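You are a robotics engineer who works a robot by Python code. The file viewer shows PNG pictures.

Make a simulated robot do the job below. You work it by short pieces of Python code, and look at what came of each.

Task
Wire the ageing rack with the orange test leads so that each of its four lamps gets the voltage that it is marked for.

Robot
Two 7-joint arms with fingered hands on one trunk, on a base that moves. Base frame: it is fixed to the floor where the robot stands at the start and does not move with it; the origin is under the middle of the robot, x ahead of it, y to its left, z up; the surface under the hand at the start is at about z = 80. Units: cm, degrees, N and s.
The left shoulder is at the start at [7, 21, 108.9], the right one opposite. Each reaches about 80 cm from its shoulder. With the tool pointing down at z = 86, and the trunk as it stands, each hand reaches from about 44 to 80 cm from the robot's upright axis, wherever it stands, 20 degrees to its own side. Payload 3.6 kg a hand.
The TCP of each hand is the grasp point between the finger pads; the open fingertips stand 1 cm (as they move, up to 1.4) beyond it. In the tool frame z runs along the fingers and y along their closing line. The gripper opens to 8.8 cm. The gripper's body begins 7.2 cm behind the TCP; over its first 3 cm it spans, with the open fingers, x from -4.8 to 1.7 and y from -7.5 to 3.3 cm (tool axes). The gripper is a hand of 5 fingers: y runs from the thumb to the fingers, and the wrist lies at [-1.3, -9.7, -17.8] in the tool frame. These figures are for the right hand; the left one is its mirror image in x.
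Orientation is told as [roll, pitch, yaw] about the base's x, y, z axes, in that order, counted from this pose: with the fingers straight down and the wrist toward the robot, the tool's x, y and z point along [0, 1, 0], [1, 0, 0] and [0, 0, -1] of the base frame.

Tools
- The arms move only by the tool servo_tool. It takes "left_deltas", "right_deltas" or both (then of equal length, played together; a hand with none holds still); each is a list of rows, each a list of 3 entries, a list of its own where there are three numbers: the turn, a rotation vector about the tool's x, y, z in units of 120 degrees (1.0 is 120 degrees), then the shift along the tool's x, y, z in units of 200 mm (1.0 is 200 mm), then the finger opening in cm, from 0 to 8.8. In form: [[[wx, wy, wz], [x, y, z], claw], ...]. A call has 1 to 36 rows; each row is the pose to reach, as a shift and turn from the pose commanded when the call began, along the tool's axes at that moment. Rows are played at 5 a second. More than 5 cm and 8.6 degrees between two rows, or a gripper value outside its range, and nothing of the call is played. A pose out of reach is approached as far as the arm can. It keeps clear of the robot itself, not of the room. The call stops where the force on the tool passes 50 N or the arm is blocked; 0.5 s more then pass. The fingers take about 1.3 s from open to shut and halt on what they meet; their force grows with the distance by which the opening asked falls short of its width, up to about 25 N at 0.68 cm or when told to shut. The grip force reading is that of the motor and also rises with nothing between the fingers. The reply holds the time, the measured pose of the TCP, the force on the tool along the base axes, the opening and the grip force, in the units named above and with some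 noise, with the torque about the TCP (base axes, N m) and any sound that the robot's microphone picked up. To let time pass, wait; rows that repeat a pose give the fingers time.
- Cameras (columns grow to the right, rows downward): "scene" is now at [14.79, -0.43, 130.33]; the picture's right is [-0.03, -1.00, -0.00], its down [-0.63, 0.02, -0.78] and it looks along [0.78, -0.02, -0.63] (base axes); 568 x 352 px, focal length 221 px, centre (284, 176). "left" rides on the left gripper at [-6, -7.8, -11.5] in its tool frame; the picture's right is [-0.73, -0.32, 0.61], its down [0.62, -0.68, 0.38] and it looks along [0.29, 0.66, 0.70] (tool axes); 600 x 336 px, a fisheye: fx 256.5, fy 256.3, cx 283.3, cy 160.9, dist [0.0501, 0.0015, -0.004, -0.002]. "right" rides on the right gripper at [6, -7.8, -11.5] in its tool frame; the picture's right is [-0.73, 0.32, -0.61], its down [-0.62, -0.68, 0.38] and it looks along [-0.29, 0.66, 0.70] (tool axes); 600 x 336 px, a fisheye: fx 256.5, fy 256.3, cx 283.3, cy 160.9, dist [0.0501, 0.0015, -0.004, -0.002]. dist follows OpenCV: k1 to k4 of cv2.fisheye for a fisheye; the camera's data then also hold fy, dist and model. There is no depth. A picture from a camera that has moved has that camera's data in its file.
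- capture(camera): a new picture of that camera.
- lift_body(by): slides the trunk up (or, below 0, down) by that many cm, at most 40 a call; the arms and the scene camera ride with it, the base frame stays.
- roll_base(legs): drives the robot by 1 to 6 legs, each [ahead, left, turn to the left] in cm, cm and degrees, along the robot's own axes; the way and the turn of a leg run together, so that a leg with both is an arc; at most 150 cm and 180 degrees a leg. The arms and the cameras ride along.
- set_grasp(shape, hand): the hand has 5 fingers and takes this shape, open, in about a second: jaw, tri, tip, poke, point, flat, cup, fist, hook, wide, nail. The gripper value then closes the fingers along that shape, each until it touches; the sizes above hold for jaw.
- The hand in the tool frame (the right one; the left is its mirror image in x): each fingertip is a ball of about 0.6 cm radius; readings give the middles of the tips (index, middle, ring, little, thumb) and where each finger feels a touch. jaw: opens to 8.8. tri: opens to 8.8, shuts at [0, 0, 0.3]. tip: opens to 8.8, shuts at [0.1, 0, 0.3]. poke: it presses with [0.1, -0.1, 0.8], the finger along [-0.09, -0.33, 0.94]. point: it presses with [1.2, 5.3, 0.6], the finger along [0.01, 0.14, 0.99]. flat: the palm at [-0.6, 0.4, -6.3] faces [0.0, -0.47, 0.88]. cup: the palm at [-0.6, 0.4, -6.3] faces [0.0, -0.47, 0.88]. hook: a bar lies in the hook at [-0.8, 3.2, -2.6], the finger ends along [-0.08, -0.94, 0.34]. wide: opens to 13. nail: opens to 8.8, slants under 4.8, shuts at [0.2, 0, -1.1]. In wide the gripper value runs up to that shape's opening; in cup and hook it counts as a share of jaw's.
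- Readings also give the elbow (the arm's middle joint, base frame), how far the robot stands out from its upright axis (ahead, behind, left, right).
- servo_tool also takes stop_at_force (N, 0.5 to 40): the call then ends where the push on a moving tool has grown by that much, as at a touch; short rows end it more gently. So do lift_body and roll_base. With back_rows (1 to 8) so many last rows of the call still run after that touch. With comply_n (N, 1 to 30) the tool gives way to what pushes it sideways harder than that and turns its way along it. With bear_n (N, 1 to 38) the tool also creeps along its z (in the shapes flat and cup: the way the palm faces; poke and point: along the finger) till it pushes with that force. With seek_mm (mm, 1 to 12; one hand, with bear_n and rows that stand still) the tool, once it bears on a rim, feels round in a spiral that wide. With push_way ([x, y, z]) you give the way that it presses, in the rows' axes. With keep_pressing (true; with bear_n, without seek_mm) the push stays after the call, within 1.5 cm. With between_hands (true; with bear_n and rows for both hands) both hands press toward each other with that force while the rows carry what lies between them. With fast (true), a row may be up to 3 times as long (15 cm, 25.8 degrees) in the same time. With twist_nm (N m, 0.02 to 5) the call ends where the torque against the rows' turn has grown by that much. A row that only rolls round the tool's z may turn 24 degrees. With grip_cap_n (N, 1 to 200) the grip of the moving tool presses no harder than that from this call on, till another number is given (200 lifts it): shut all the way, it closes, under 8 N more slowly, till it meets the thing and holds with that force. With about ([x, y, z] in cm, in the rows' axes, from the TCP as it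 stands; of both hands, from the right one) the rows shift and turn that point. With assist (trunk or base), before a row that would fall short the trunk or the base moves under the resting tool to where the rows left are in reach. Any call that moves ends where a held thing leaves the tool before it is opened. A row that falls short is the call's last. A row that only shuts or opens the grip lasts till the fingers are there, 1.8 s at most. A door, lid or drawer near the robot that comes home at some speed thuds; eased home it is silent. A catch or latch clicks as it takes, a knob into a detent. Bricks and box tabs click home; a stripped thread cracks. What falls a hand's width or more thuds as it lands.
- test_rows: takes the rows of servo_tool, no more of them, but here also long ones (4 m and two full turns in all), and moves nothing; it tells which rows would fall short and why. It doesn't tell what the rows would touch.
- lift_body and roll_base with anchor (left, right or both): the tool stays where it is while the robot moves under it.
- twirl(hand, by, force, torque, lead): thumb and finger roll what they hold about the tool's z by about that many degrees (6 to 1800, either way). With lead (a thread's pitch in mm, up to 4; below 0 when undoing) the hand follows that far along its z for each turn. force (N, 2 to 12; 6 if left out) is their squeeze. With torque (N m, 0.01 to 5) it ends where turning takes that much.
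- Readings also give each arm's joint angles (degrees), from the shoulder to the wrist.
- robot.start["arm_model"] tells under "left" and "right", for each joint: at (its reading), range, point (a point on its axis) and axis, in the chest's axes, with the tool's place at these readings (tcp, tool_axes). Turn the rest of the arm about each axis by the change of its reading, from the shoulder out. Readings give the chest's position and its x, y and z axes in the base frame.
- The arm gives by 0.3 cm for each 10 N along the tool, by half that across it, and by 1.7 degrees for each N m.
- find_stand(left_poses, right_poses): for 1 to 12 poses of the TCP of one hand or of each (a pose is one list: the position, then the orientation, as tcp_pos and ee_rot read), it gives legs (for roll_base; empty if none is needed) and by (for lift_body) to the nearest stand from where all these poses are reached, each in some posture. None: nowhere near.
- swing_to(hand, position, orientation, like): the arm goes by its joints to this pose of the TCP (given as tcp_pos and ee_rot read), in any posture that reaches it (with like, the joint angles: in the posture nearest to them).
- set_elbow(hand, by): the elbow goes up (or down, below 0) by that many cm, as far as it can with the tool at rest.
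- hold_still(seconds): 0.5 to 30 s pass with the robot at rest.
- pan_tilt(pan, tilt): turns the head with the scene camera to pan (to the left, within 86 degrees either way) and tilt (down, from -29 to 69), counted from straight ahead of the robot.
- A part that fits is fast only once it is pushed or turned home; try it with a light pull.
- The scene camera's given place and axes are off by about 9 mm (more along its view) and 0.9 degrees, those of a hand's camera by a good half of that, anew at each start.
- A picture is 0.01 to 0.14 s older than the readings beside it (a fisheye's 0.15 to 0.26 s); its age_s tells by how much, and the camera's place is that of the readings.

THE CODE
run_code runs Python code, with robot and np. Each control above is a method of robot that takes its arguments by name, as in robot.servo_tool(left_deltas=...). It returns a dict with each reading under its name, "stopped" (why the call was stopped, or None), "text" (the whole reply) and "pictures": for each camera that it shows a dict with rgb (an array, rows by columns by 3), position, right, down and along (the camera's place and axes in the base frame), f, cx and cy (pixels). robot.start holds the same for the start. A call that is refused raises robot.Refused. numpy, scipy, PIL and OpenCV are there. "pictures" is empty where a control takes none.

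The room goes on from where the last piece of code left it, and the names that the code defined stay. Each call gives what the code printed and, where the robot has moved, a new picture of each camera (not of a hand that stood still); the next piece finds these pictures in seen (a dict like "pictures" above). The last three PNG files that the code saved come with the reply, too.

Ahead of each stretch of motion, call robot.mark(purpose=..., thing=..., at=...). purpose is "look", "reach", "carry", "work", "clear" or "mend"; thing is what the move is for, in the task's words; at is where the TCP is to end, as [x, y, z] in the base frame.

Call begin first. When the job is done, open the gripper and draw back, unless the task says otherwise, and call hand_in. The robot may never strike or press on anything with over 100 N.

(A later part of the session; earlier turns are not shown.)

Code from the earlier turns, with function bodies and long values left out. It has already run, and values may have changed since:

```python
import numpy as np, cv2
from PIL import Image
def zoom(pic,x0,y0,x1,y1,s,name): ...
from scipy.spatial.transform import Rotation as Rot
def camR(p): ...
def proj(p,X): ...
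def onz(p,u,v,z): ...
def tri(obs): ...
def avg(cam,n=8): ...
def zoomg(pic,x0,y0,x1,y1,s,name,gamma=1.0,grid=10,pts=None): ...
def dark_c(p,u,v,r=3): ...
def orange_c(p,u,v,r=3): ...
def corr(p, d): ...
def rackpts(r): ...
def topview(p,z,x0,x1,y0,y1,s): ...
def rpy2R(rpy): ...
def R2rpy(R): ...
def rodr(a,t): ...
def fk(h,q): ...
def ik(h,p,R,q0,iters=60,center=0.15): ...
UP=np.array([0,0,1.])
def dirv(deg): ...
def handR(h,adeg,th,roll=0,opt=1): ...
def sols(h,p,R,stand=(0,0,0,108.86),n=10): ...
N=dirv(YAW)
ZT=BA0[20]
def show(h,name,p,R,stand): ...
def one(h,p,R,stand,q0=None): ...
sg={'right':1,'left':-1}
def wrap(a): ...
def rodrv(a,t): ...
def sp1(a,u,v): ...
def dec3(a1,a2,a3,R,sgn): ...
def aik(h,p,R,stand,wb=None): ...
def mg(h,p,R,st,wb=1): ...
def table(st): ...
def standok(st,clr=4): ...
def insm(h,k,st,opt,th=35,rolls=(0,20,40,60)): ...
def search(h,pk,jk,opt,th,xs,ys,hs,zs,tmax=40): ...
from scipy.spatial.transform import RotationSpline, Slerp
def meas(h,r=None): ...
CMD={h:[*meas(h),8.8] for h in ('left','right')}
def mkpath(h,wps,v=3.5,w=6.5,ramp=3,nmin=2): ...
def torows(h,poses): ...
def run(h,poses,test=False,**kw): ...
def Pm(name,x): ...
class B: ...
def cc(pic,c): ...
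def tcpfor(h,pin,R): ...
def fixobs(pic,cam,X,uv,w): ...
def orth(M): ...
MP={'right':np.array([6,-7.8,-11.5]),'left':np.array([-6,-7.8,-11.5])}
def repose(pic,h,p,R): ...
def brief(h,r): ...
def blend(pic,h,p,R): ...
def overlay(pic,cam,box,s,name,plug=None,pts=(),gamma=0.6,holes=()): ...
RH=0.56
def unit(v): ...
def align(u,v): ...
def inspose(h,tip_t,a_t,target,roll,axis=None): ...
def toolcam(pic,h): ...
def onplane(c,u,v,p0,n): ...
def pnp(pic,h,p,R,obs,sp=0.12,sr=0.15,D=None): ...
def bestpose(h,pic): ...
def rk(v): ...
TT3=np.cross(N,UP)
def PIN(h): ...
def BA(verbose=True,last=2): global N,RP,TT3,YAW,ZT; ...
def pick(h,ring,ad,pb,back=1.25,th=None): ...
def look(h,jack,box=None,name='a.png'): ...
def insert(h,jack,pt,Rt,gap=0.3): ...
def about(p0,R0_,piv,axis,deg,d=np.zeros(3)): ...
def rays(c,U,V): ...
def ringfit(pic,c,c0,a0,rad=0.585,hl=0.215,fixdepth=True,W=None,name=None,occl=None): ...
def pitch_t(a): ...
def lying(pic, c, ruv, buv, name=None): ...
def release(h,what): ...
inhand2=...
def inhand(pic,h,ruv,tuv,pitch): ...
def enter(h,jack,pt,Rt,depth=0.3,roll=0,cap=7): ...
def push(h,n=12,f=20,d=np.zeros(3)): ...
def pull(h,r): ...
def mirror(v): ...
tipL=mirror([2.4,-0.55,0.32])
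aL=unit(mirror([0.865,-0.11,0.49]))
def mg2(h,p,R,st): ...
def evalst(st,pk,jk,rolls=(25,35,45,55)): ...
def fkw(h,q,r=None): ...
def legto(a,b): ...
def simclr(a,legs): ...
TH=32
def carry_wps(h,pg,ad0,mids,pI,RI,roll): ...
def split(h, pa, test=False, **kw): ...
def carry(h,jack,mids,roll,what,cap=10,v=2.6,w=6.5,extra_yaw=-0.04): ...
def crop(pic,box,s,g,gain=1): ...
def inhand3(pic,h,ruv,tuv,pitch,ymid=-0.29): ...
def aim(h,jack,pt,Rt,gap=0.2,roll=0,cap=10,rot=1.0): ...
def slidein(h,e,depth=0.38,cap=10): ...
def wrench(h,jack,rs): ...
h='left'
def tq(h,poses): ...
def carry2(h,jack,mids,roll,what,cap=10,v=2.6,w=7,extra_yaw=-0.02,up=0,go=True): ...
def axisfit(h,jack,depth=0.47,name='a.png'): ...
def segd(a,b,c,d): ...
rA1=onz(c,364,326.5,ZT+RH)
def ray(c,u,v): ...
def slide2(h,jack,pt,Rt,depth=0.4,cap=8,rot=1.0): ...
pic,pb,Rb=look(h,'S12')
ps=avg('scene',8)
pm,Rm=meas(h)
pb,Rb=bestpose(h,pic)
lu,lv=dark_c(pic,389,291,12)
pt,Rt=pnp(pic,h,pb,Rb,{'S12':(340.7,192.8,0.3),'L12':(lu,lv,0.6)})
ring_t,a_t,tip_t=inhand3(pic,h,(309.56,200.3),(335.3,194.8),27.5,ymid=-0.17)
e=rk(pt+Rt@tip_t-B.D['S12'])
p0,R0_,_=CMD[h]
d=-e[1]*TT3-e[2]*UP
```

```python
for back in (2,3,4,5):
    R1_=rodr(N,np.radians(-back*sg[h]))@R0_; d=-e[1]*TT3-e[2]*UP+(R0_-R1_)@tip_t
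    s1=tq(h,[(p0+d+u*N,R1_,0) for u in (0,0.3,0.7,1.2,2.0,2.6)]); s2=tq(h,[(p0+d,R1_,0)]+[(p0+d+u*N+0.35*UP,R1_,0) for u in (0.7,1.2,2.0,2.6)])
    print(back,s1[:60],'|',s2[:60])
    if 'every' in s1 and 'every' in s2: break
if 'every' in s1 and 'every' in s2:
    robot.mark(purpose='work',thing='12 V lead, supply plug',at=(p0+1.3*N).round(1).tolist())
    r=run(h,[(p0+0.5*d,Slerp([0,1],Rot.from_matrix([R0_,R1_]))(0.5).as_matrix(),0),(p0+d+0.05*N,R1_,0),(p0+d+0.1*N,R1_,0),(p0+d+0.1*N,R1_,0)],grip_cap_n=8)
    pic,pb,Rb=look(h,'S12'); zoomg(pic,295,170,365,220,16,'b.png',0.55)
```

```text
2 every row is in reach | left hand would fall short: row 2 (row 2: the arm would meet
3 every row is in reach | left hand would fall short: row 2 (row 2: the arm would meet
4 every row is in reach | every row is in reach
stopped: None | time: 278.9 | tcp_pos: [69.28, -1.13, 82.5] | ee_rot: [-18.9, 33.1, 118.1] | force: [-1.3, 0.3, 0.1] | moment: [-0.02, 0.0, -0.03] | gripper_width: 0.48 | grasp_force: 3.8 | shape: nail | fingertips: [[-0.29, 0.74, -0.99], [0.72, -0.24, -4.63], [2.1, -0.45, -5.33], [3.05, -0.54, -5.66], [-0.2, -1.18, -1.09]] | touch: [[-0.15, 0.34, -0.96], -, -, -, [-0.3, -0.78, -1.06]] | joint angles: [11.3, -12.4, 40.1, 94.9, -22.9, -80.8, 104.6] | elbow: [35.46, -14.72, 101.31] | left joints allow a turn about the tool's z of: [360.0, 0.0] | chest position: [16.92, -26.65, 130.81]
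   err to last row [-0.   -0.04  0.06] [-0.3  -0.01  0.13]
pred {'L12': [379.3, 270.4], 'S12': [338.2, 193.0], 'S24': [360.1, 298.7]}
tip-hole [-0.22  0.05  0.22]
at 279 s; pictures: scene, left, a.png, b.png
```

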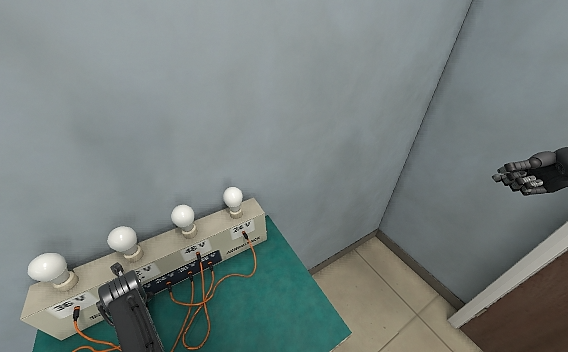

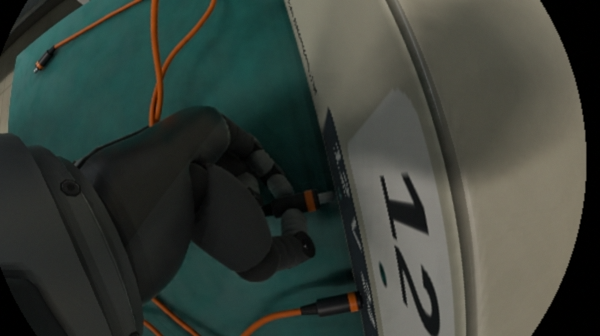

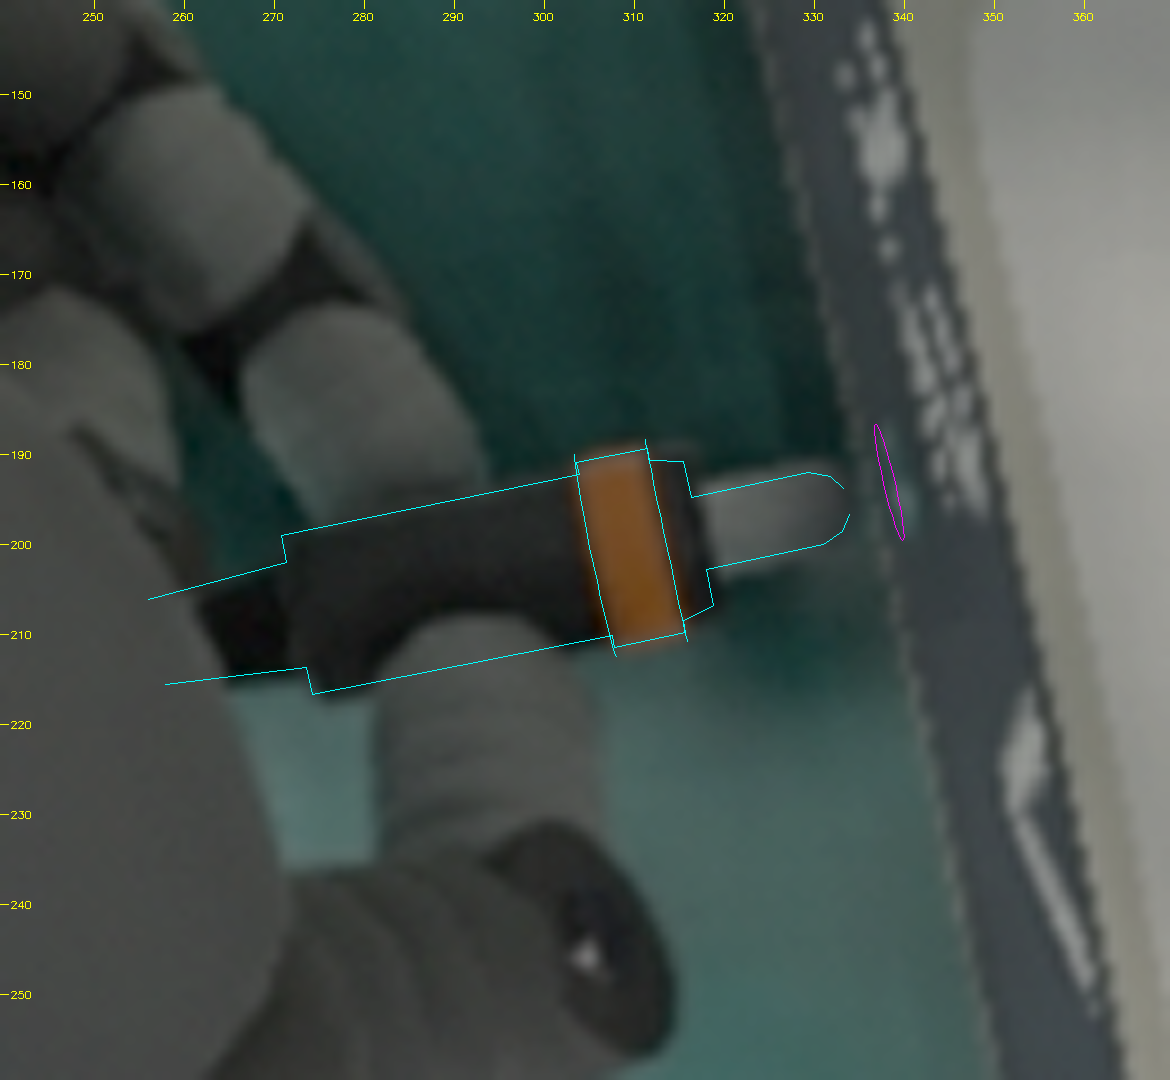

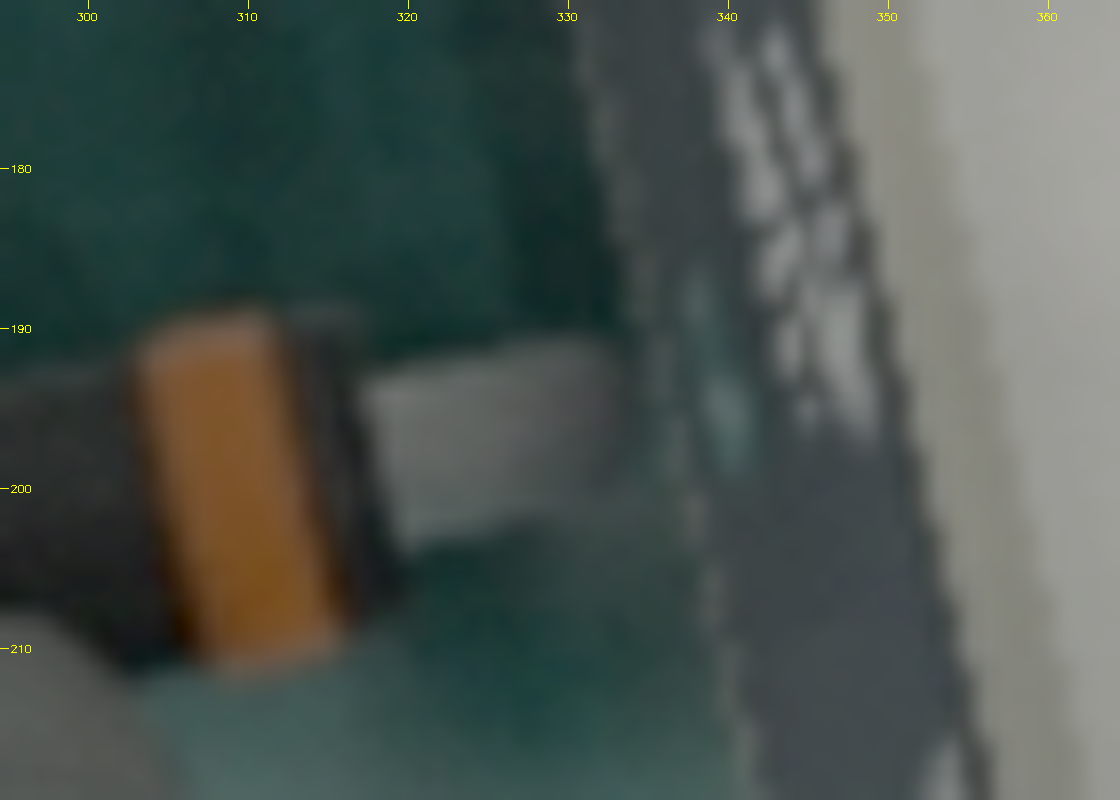

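```python
lu,lv=dark_c(pic,382.5,274,14); print(lu,lv)
pt,Rt=pnp(pic,h,pb,Rb,{'S12':(339.4,192.6,0.3),'L12':(lu,lv,0.6)})
e=rk(pt+Rt@tip_t-B.D['S12']); print(e,rk(Rt@a_t))
zoomg(pic,360,250,410,300,12,'b.png',0.6,10,[(lu,lv)])
print(rk(np.array(pic['position'])-B.D['S12']),rk(pb+Rb@MP[h]-B.D['S12']))
```

```text
368.3170781009172 275.4842122107958
pnp dp [0.04 0.   0.03] dr [-0.52  1.11  0.34] res [-6.53  2.86  6.76 -2.71]
[-0.17  0.03  0.2 ] [ 1.    0.01 -0.02]
[-0.92 -0.51 14.35] [-0.88 -0.63 14.39]
at 279 s; pictures: b.png
```

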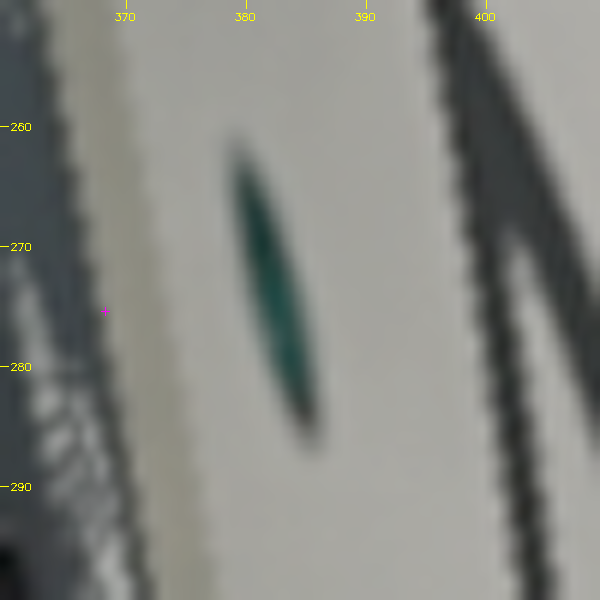

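```python
pt,Rt=pnp(pic,h,pb,Rb,{'S12':(339.4,192.6,0.3),'L12':(382.4,274.0,0.6)})
e=rk(pt+Rt@tip_t-B.D['S12']); print(e,rk(Rt@a_t))
e[2]=0.5*(e[2]+0.1); print(e)
p0,R0_,_=CMD[h]; d=-e[1]*TT3-e[2]*UP
r=run(h,[(p0+d,R0_,0)]+[(p0+d+u*(0.42-e[0])*N,R0_,0) for u in (0.1,0.4,0.7,1,1,1)],grip_cap_n=10)
wrench(h,'S12',[r])
a=axisfit(h,'S12',depth=0.25)
```

```text
pnp dp [-0.03 -0.02 -0.25] dr [-0.16  0.05  0.02] res [-0.21  0.98  0.13 -1.02]
[-0.26  0.05 -0.04] [1.   0.02 0.  ]
[-0.26  0.05  0.03]
stopped: None | time: 280.9 | tcp_pos: [69.84, -0.84, 82.11] | ee_rot: [-18.8, 33.1, 118.1] | force: [-2.1, 1.5, -3.3] | mean force: [-2.54, -0.08, -0.69] | moment: [-0.06, 0.01, 0.04] | gripper_width: 0.31 | grasp_force: 10.0 | shape: nail | fingertips: [[-1.02, 0.61, -0.99], [0.66, -0.17, -4.87], [2.13, -0.38, -5.54], [3.11, -0.53, -5.91], [-0.09, -1.21, -1.15]] | touch: [[-1.06, 0.12, -0.63], -, -, -, [-0.29, -0.83, -0.92]] | joint angles: [11.6, -10.9, 39.4, 93.2, -22.2, -80.8, 105.7] | elbow: [36.12, -14.22, 101.19] | left joints allow a turn about the tool's z of: [360.0, 0.0] | chest position: [16.89, -26.6, 130.77]
   err to last row [-0.09  0.05 -0.3 ] [-0.34  0.07  0.08]
F [-2.49 -0.5  -0.69] M at mouth (about in,right,up) [-5.1 -3.3  2.8] Ncm
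axis [1.   0.08 0.03] toward cam 1.5 deg, across -4.8 deg e2 [ 0.   -1.   -0.06] {'r': np.float64(0.554), 'hl': np.float64(0.207), 'blur': np.float64(1.21), 'rms': 0.7} ring [-1.1  -0.12 -0.01]
tip [-1.74 -1.2  -0.12]
tip [-2.23  0.59  0.75]
at 281 s; pictures: scene, left, a.png
```

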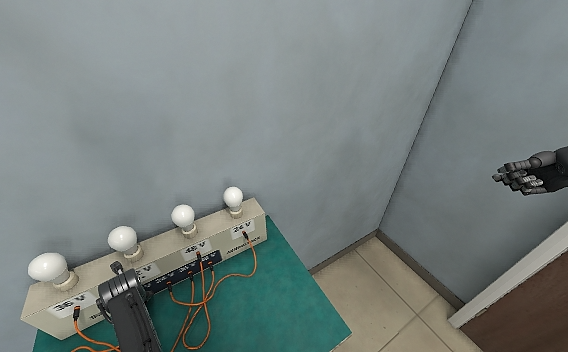

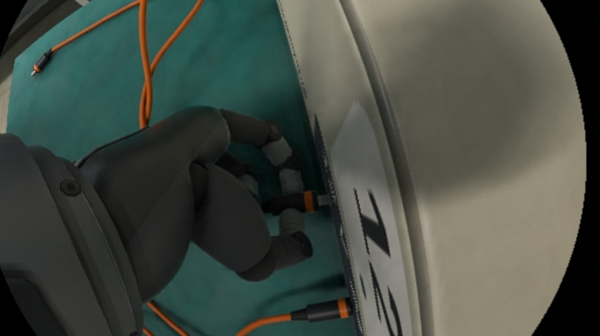

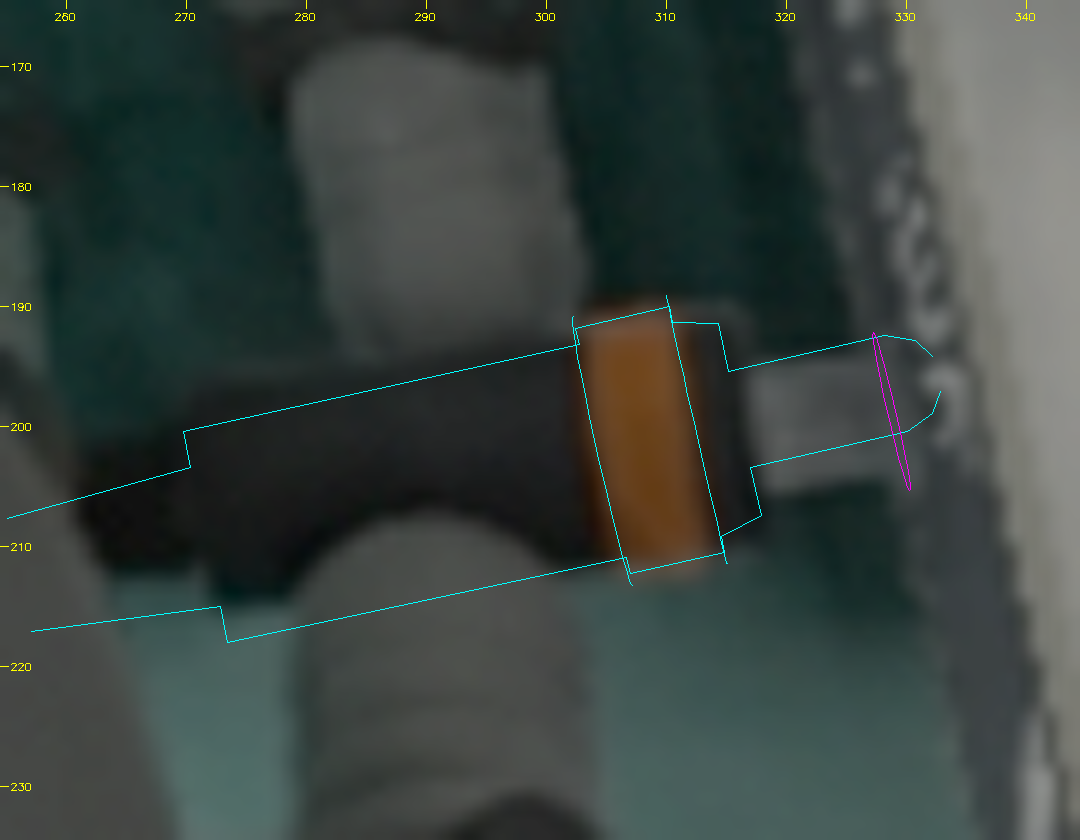

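```python
p0,R0_,_=CMD[h]; d=0.2*TT3+0.6*N+0.05*UP
r=run(h,[(p0+0.12*TT3+0.1*N,R0_,0)]+[(p0+d*u,R0_,0) for u in (0.6,0.8,1,1,1)],grip_cap_n=12)
print('snap' in r['text']); wrench(h,'S12',[r])
a=axisfit(h,'S12',depth=0.45)
```

```text
stopped: None | time: 282.4 | tcp_pos: [70.29, -0.99, 82.31] | ee_rot: [-18.8, 33.1, 118.1] | force: [-5.1, 0.1, 1.0] | mean force: [-5.15, -0.71, -0.18] | moment: [0.02, -0.03, 0.02] | gripper_width: 0.36 | grasp_force: 11.6 | shape: nail | fingertips: [[-0.38, 0.57, -1.06], [0.67, -0.3, -5.05], [2.13, -0.38, -5.54], [3.11, -0.53, -5.91], [0.08, -1.06, -1.21]] | touch: [[-0.28, 0.44, -0.95], -, -, -, [-0.07, -0.76, -1.05]] | joint angles: [12.5, -10.6, 39.3, 92.3, -22.5, -80.9, 105.9] | elbow: [36.78, -13.93, 101.23] | left joints allow a turn about the tool's z of: [360.0, 0.0] | chest position: [16.62, -26.55, 130.75]
   err to last row [-0.27 -0.04 -0.15] [-0.34  0.07  0.08]
False
F [-5.18 -0.49 -0.18] M at mouth (about in,right,up) [ 1.7 -0.2 -0.5] Ncm
axis [ 1.   -0.01 -0.03] toward cam -1.9 deg, across 0.5 deg e2 [ 0.   -1.   -0.04] {'r': np.float64(0.628), 'hl': np.float64(0.209), 'blur': np.float64(1.19), 'rms': 0.8} ring [-0.89  0.03 -0.  ]
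tip [-1.78 -0.67 -0.08]
tip [-1.89  0.77  0.81]
at 282 s; pictures: scene, left, a.png
```

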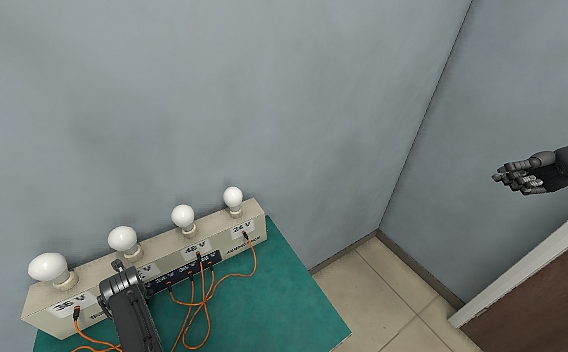

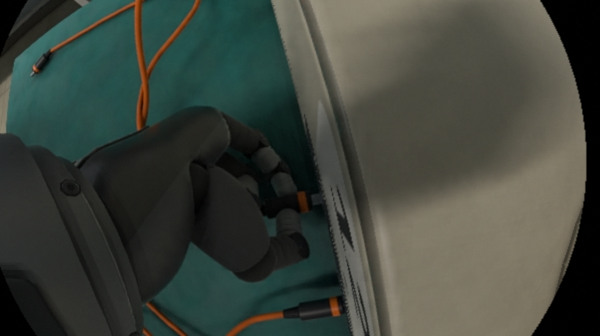

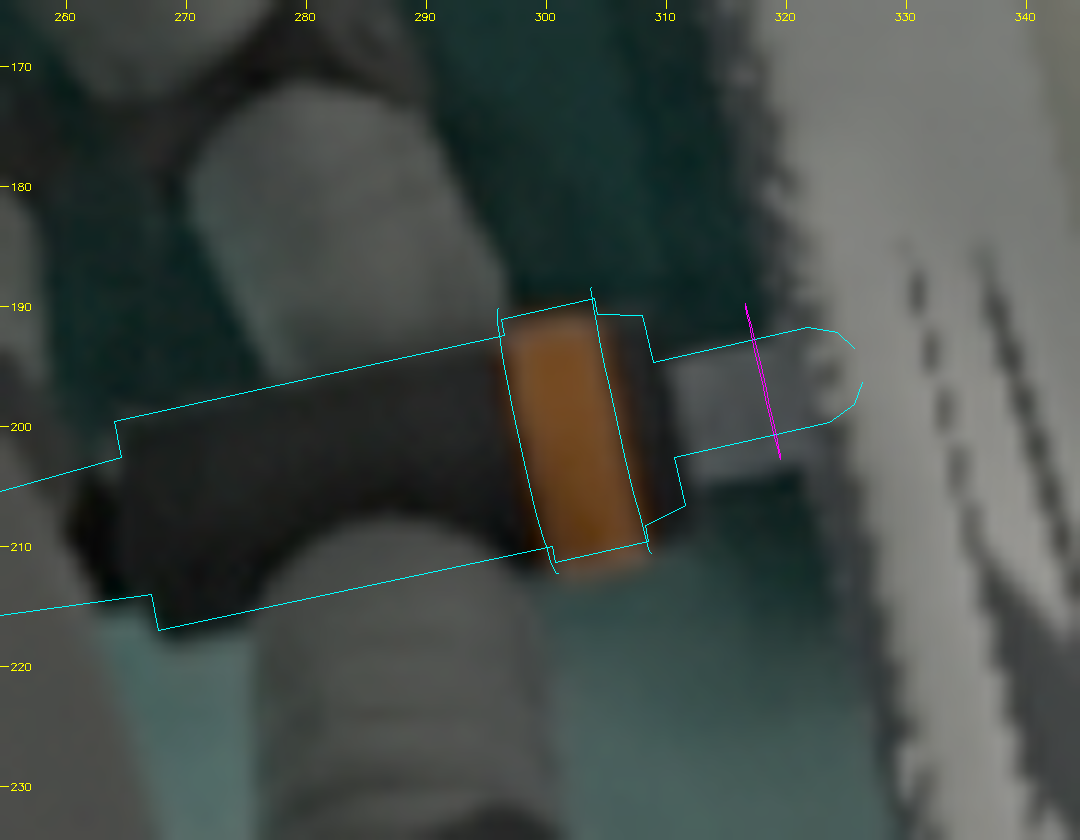

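```python
r=push(h,n=9,f=18,d=-0.05*UP+0.04*TT3)
print('snap' in r['text']); wrench(h,'S12',[r])
sn='snap' in r['text']
if sn:
    Fx=-rk(np.array(r[h+'_force']))[0]; b=0.055*Fx+0.3; p0,R0_,_=CMD[h]
    r=run(h,[(p0-0.35*b*N,R0_,0),(p0-0.7*b*N,R0_,0)]+[(p0-b*N,R0_,0)]*3); print('pull',b,rk(np.array(r[h+'_mean force'])))
a=axisfit(h,'S12',depth=1.0 if sn else 0.5)
```

```text
stopped: None | time: 284.6 | tcp_pos: [71.13, -0.78, 82.26] | ee_rot: [-18.9, 33.2, 118.3] | force: [-13.2, 0.0, 0.6] | mean force: [-9.78, -0.38, -0.54] | moment: [0.05, -0.11, 0.12] | gripper_width: 0.22 | grasp_force: 24.4 | shape: nail | fingertips: [[-0.29, 0.61, -1.04], [0.69, -0.02, -5.0], [2.13, -0.38, -5.54], [3.11, -0.53, -5.91], [0.39, -0.97, -1.28]] | touch: [[-0.27, 0.41, -0.97], -, -, -, [0.21, -0.58, -1.21]] | joint angles: [14.1, -9.4, 39.5, 89.6, -22.8, -80.4, 106.4] | elbow: [37.51, -13.92, 101.64] | left joints allow a turn about the tool's z of: [360.0, 0.0] | chest position: [16.44, -26.67, 130.72] | heard: snap
   err to last row [ 0.56  0.2  -0.15] [-0.38 -0.05  0.33]
went [ 0.87 -0.01 -0.05] force [-12.85  -3.03   0.6 ]
True
F [-9.61 -1.87 -0.54] M at mouth (about in,right,up) [4.  4.5 7.5] Ncm
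stopped: None | time: 285.8 | tcp_pos: [70.86, -0.9, 82.27] | ee_rot: [-18.9, 33.2, 118.0] | force: [6.7, 2.7, 0.7] | mean force: [3.5, 2.43, 0.3] | moment: [-0.05, 0.07, -0.04] | gripper_width: 0.16 | grasp_force: 24.8 | shape: nail | fingertips: [[-0.29, 0.61, -1.04], [0.69, -0.02, -5.0], [2.13, -0.38, -5.54], [3.06, -0.53, -5.97], [0.06, -0.99, -1.21]] | touch: [[-0.35, 0.39, -1.06], -, -, -, [0.0, -0.69, -1.04]] | joint angles: [12.3, -9.2, 38.0, 91.5, -21.6, -81.0, 107.2] | elbow: [36.76, -13.62, 101.16] | left joints allow a turn about the tool's z of: [360.0, 0.0] | chest position: [16.98, -26.59, 130.73]
   err to last row [0.71 0.11 0.01] [ 0.   0.  -0.3]
pull 1.0066742094190542 [ 3.96 -1.56  0.3 ]
axis [ 0.99  0.13 -0.  ] toward cam -0.4 deg, across -7.3 deg e2 [ 0.   -1.   -0.05] {'r': np.float64(0.777), 'hl': np.float64(0.807), 'blur': np.float64(6.21), 'rms': 0.3} ring [-0.02  0.04 -0.01]
tip [-1.62 -0.69 -0.27]
tip [-1.66  0.68  0.65]
at 286 s; pictures: scene, left, a.png
```

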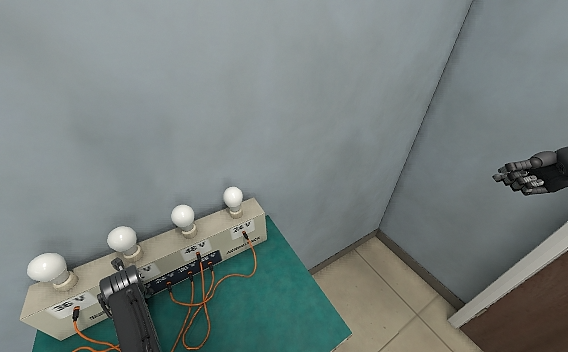

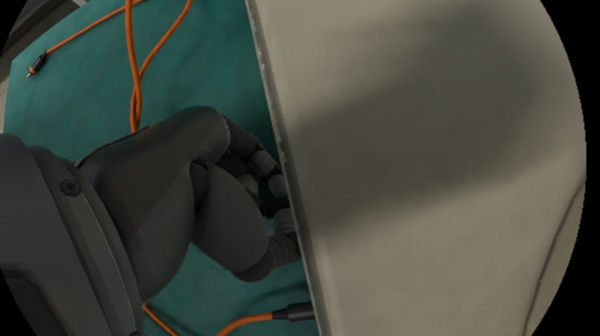

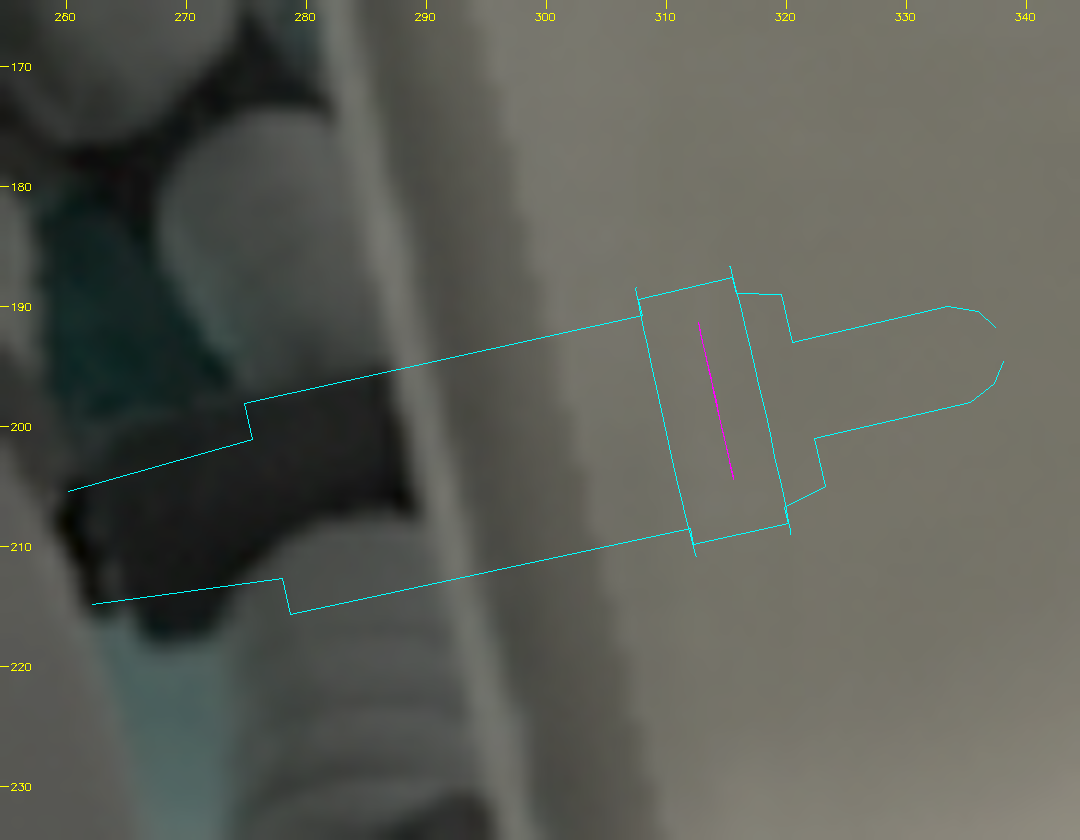

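```python
release(h,'12 V lead, supply plug')
pic=avg(h,6); pb,Rb=bestpose(h,pic); c=cc(repose(pic,h,pb,Rb),'L')
zoomg(pic,10,35,80,95,14,'a.png',0.55)
print(proj(c,rA1),proj(c,rA1-3*dirv(-149)))
Image.fromarray(topview(c,ZT+0.3,30,75,-15,35,16)).save('b.png')
```

```text
stopped: None | time: 287.0 | tcp_pos: [70.73, -0.81, 82.26] | ee_rot: [-18.9, 33.2, 118.1] | force: [0.1, 0.2, 0.8] | mean force: [-0.03, 0.17, 0.43] | moment: [-0.03, 0.03, -0.04] | gripper_width: 2.56 | grasp_force: 0.0 | shape: nail | fingertips: [[-0.22, 1.8, -1.15], [0.73, -0.25, -3.9], [2.1, -0.6, -4.62], [3.15, -0.7, -5.19], [-0.08, -1.91, -1.17]] | joint angles: [12.3, -9.2, 38.0, 91.5, -21.6, -81.2, 107.2] | elbow: [36.76, -13.62, 101.16] | left joints allow a turn about the tool's z of: [360.0, 0.0] | chest position: [16.84, -26.6, 130.69]
   err to last row [0.48 0.18 0.  ] [ 0.   0.  -0.2]
[34.   83.05] [47.82 66.94]
at 287 s; pictures: scene, left, a.png, b.png
```

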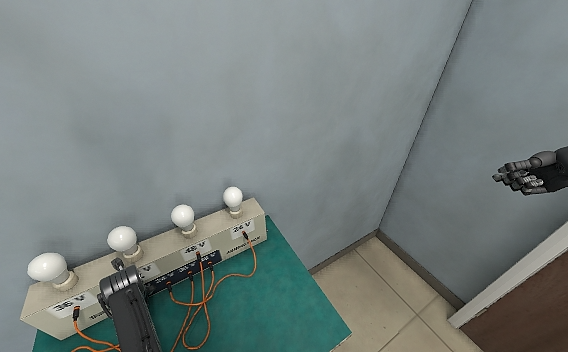

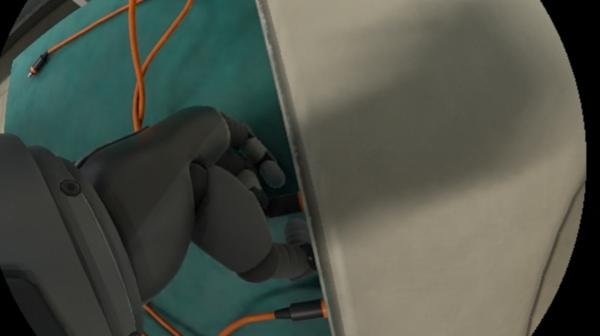

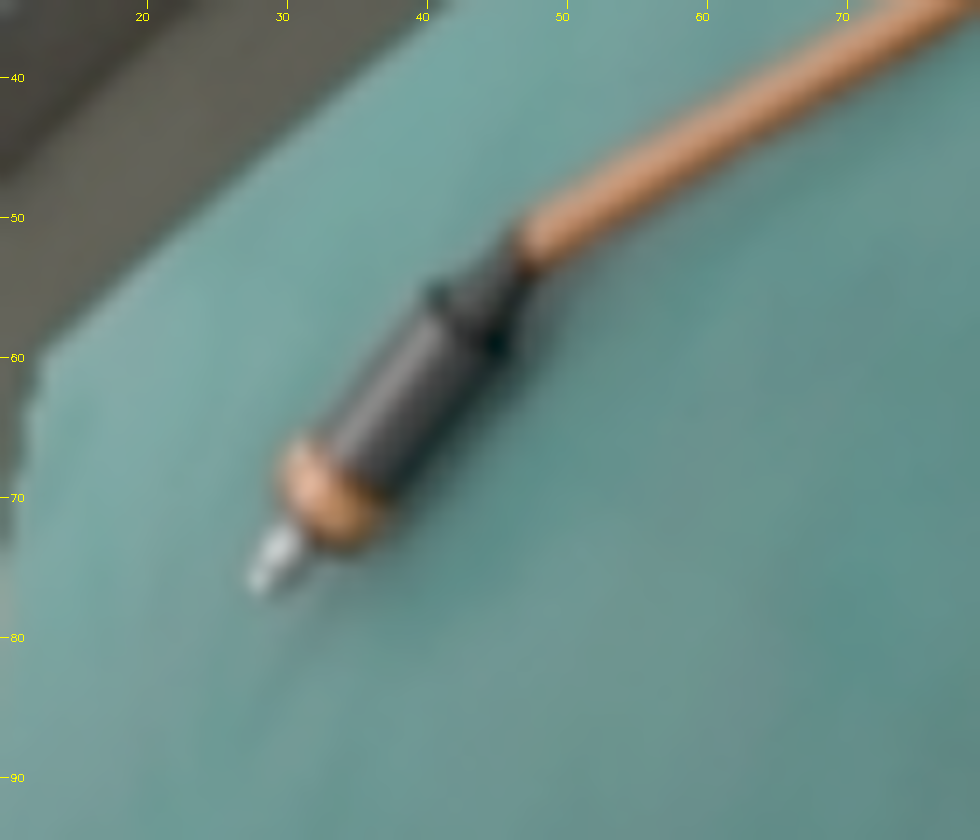

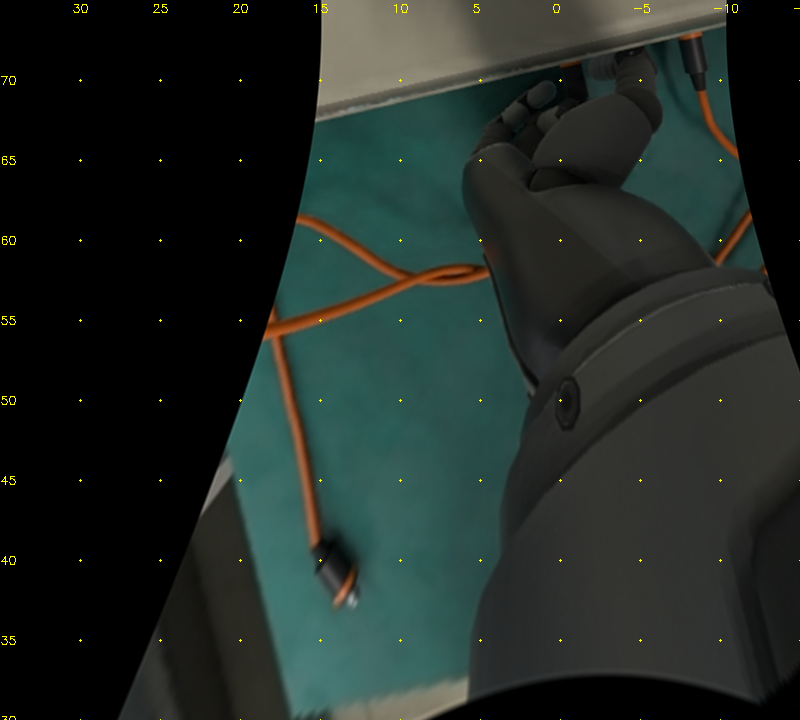

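```python
rA1=onz(c,33.3,69.8,ZT+RH); tA1=onz(c,27.8,76.6,ZT+.62); bA1=onz(c,47.3,52.8,ZT+.48); adA1=np.degrees(np.arctan2(*(tA1-bA1)[[1,0]])); print(rA1,adA1,np.linalg.norm(rA1-bA1))
p0,R0_,_=CMD[h]
Rg=handR(h,adA1,TH,-2*sg[h]); gp=tcpfor(h,np.r_[(rA1-1.45*dirv(adA1))[:2],ZT+0.5],Rg); hov=gp+[0,0,3.0]
for t1,t2,y1 in [(6,16,-5),(8,20,-8),(10,22,-10)]:
    Ra=rodr(UP,np.radians(y1))@rodr(TT3,np.radians(t1))@R0_
    w1=[(p0-0.9*N-1.0*TT3+2.2*UP,Ra,2.4),(p0-4.5*N-1.5*TT3+7.5*UP,handR(h,-5,24+t2,22*sg[h]),2.4),(np.array([58,2,93.]),handR(h,-50,24+t2,10*sg[h]),2.4),(np.array([47,8,91.]),handR(h,-108,TH+4,0),2.4),(hov+[0.2,-0.2,2.0],handR(h,adA1+8,TH),2.4),(hov,Rg,2.4)]
    pa1=mkpath(h,w1,v=3.6,w=7.6,ramp=3); s_=tq(h,pa1); print(len(pa1),s_)
    if 'every' in s_: break
for roll in (35,45,55,65,75,85):
    pI,RI=inspose(h,tipL,aL,B.D['L12']-0.8*N,roll); RI2=rodr(UP,np.radians(8))@rodr(TT3,np.radians(-4))@RI
    w2=[(gp,Rg,2.3),(np.array([46,8,87.]),handR(h,-110,TH,0.25*roll*sg[h]),0),(np.array([55,1,91.]),handR(h,-58,TH,0.6*roll*sg[h]),0),(np.array([63,-3,91.]),handR(h,-10,TH,roll*sg[h]),0),(pI-3*N,RI,0),(pI,RI,0),(pI,RI2,0),(pI+2.3*N,RI,0)]
    print(roll,tq(h,pa1+w2)[:200], rk(pI+2*N+RI@MP[h]-B.D['L12']).round(1))
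```

```text
[38.97 13.22 80.61] -144.0489252286206 3.0073046485108827
26 every row is in reach
35 left hand would fall short: row 31, 32, 33, 34 (row 31: joint 6, 7 at its end (1 is at the shoulder); short by 0.8 cm and 6.0 degrees; another posture of the arm reaches the last pose; with assist the [-0.7 -0.7 14.2]
45 every row is in reach [-0.7 -3.1 13.8]
55 every row is in reach [-0.7 -5.5 13.1]
65 every row is in reach [-0.7 -7.7 11.9]
75 every row is in reach [-0.7 -9.7 10.4]
85 every row is in reach [ -0.7 -11.3   8.6]
at 287 s; pictures: scene
```

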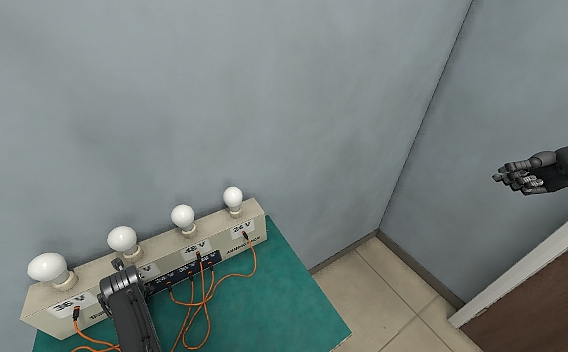

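```python
robot.mark(purpose='reach',thing='12 V lead, lamp plug',at=gp.round(1).tolist())
r=run(h,pa1+pa1[-1:])
pm,Rm=meas(h); CMD[h][0]=pm+np.array([0,0,0.08])
pic=avg('left',5); pb,Rb=bestpose('left',pic); c=cc(repose(pic,h,pb,Rb),'L')
print(proj(c,rA1))
overlay(pic,c,(250,170,370,270),9,'a.png',(rA1,dirv(adA1)))
ps=avg('scene',5); zoomg(ps,40,200,330,352,4,'b.png',0.7)
```

```text
stopped: None | time: 293.3 | tcp_pos: [40.06, 13.8, 82.45] | ee_rot: [-32.1, -2.1, -54.2] | force: [0.5, -1.9, -0.9] | moment: [0.0, 0.0, -0.01] | gripper_width: 2.51 | grasp_force: 0.1 | shape: nail | fingertips: [[-0.22, 1.8, -1.15], [0.73, -0.25, -3.9], [2.11, -0.61, -4.63], [2.98, -0.68, -5.13], [-0.08, -1.91, -1.17]] | joint angles: [-49.9, 48.9, 20.4, 72.8, 119.4, -75.7, -87.1] | elbow: [22.94, 18.37, 116.26] | left joints allow a turn about the tool's z of: [20.0, -180.0] | chest position: [16.71, -26.4, 130.58]
   err to last row [ 0.15  0.06 -0.02] [-0.14  0.02 -0.15]
[314.34 218.94]
at 293 s; pictures: scene, left, a.png, b.png
```

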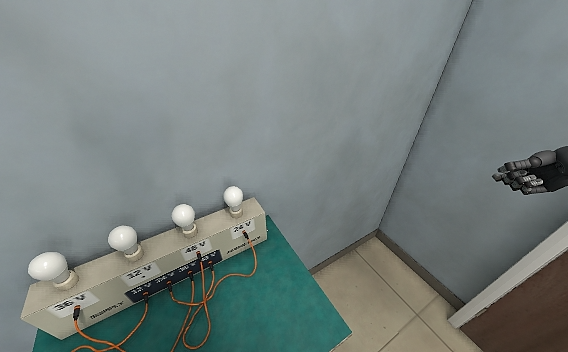

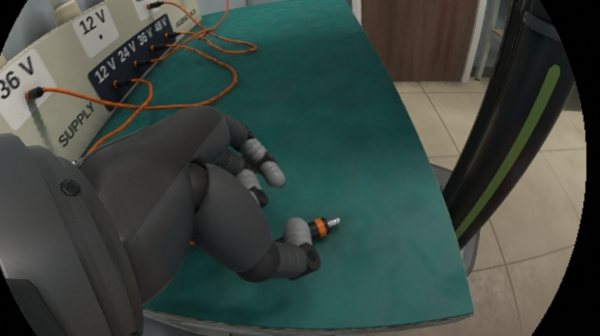

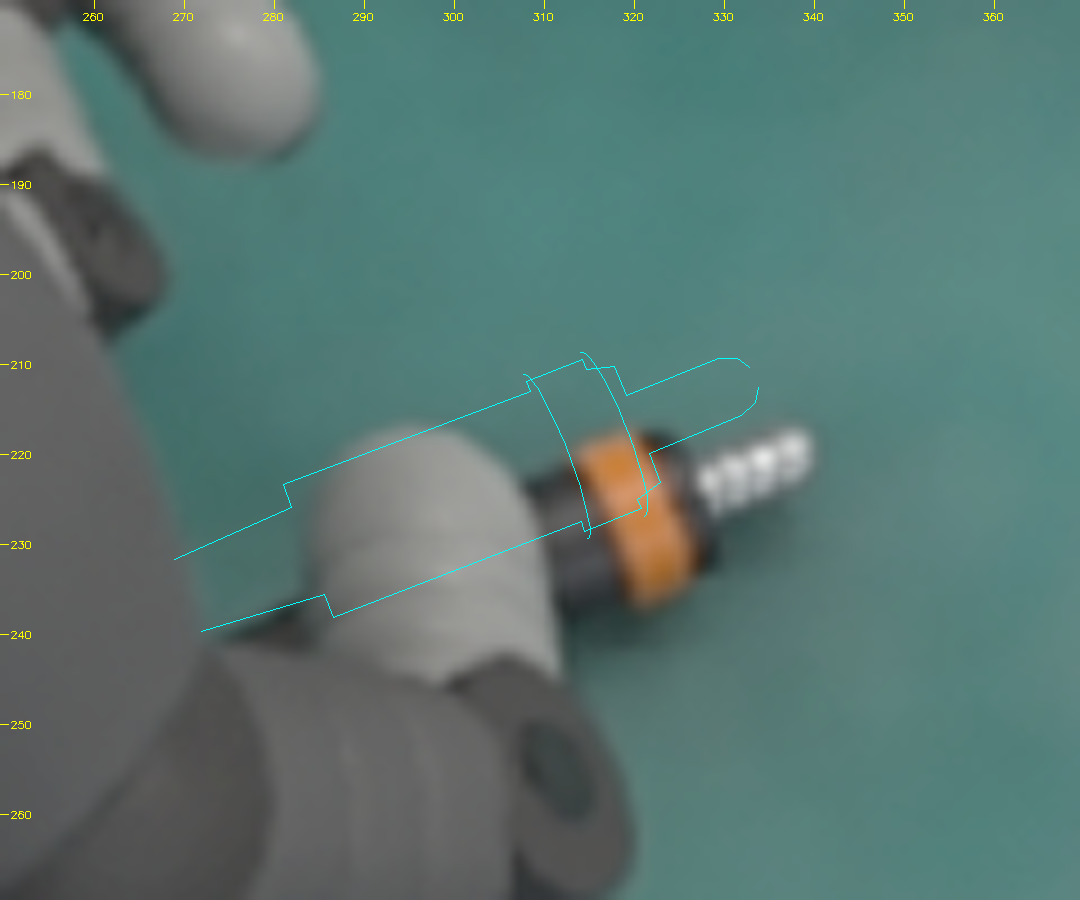

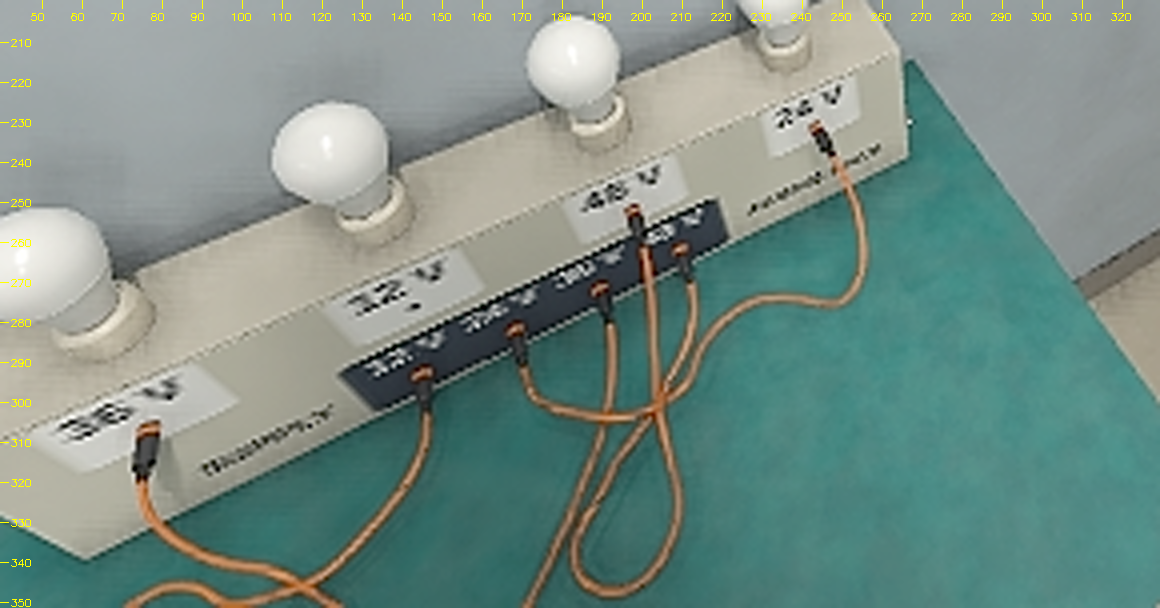

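```python
c0=onz(c,320.3,227.2,ZT+RH); tp_=onz(c,339.8,219.4,ZT+.64); ad0=np.degrees(np.arctan2(*(tp_-c0)[[1,0]]))
cen,a,inf=ringfit(pic,c,c0,dirv(ad0),rad=0.565); ring=onz(c,*proj(c,cen),ZT+RH); adr=np.degrees(np.arctan2(a[1],a[0])); print(ring,ad0,adr,inf)
ad=(ad0+adr-1.5+adA1)/3; print(ad)
Rg=handR(h,ad,TH,-2.5*sg[h]); g=ring-1.45*dirv(ad); off=CMD[h][0]-pb
tp=tcpfor(h,np.r_[g[:2],ZT+1.05],Rg)+off*[1,1,0]
pa=mkpath(h,[(tp+[0,0,0.8],Rg,2.3),(tp,Rg,2.3)],v=0.9,w=3,ramp=1); s_=tq(h,pa+[(tp-[0,0,0.8],Rg,2.3)]); print(s_)
if 'every' in s_:
    run(h,pa)
    down=(Rg.T@[0,0,-1.]).tolist()
    r=run(h,[(tp,Rg,2.3)]*5+[(tp,Rg,0.0)]*4,bear_n=4.5,push_way=down,grip_cap_n=5)
    p,R=meas(h); print('tips',[p+R@np.array(r[h+'_fingertips'][i]) for i in (0,4)])
    pic=avg('left',5); pb,Rb=bestpose(h,pic); cen,a,tc=inhand2(pic,'left'); overlay(pic,tc,(250,160,350,240),11,'a.png',(cen,a),gamma=0.6)
```

```text
[38.5  13.75 80.61] -146.2765295875117 -143.38414168969123 {'r': np.float64(0.522), 'hl': np.float64(0.208), 'blur': np.float64(1.21), 'rms': 1.5}
-145.06986550194117
every row is in reach
stopped: None | time: 294.4 | tcp_pos: [39.52, 14.15, 79.89] | ee_rot: [-31.8, -2.5, -55.2] | force: [-0.7, 0.0, -0.1] | moment: [-0.05, 0.01, 0.01] | gripper_width: 2.51 | grasp_force: 0.0 | shape: nail | fingertips: [[-0.22, 1.8, -1.15], [0.73, -0.25, -3.9], [2.11, -0.61, -4.63], [2.98, -0.68, -5.13], [-0.08, -1.91, -1.17]] | joint angles: [-44.7, 50.8, 11.4, 65.3, 123.4, -74.4, -93.8] | elbow: [24.6, 18.0, 115.19] | left joints allow a turn about the tool's z of: [10.0, -240.0] | chest position: [16.64, -26.4, 130.67]
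   err to last row [-0.01 -0.13 -0.14] [ 0.11 -0.16 -0.12]
stopped: None | time: 298.1 | tcp_pos: [39.37, 14.13, 79.67] | ee_rot: [-31.8, -2.4, -55.4] | force: [0.9, 0.6, 3.9] | mean force: [0.23, 0.14, 3.12] | moment: [0.05, -0.04, -0.02] | gripper_width: 0.74 | grasp_force: 5.0 | shape: nail | fingertips: [[-0.21, 0.7, -1.1], [0.69, -0.21, -4.83], [2.1, -0.51, -5.24], [3.07, -0.52, -5.72], [-0.26, -1.2, -1.13]] | touch: [[-0.29, 0.42, -1.03], -, -, -, [-0.09, -0.95, -1.02]] | joint angles: [-43.8, 50.6, 10.9, 64.4, 122.9, -74.6, -94.1] | elbow: [24.83, 18.0, 114.98] | left joints allow a turn about the tool's z of: [10.0, -240.0] | chest position: [16.63, -26.45, 130.67]
   err to last row [-0.16 -0.15 -0.36] [ 0.2  -0.11 -0.32]
tips [array([40.07, 13.82, 80.74]), array([38.97, 15.37, 80.72])]
ring [-1.34 -0.12 -0.14] pitch,yaw (np.float64(30.8), np.float64(2.2)) {'r': np.float64(0.529), 'hl': np.float64(0.209), 'blur': np.float64(1.25), 'rms': 1.8} [310.71 195.44]
at 298 s; pictures: scene, left, a.png
```

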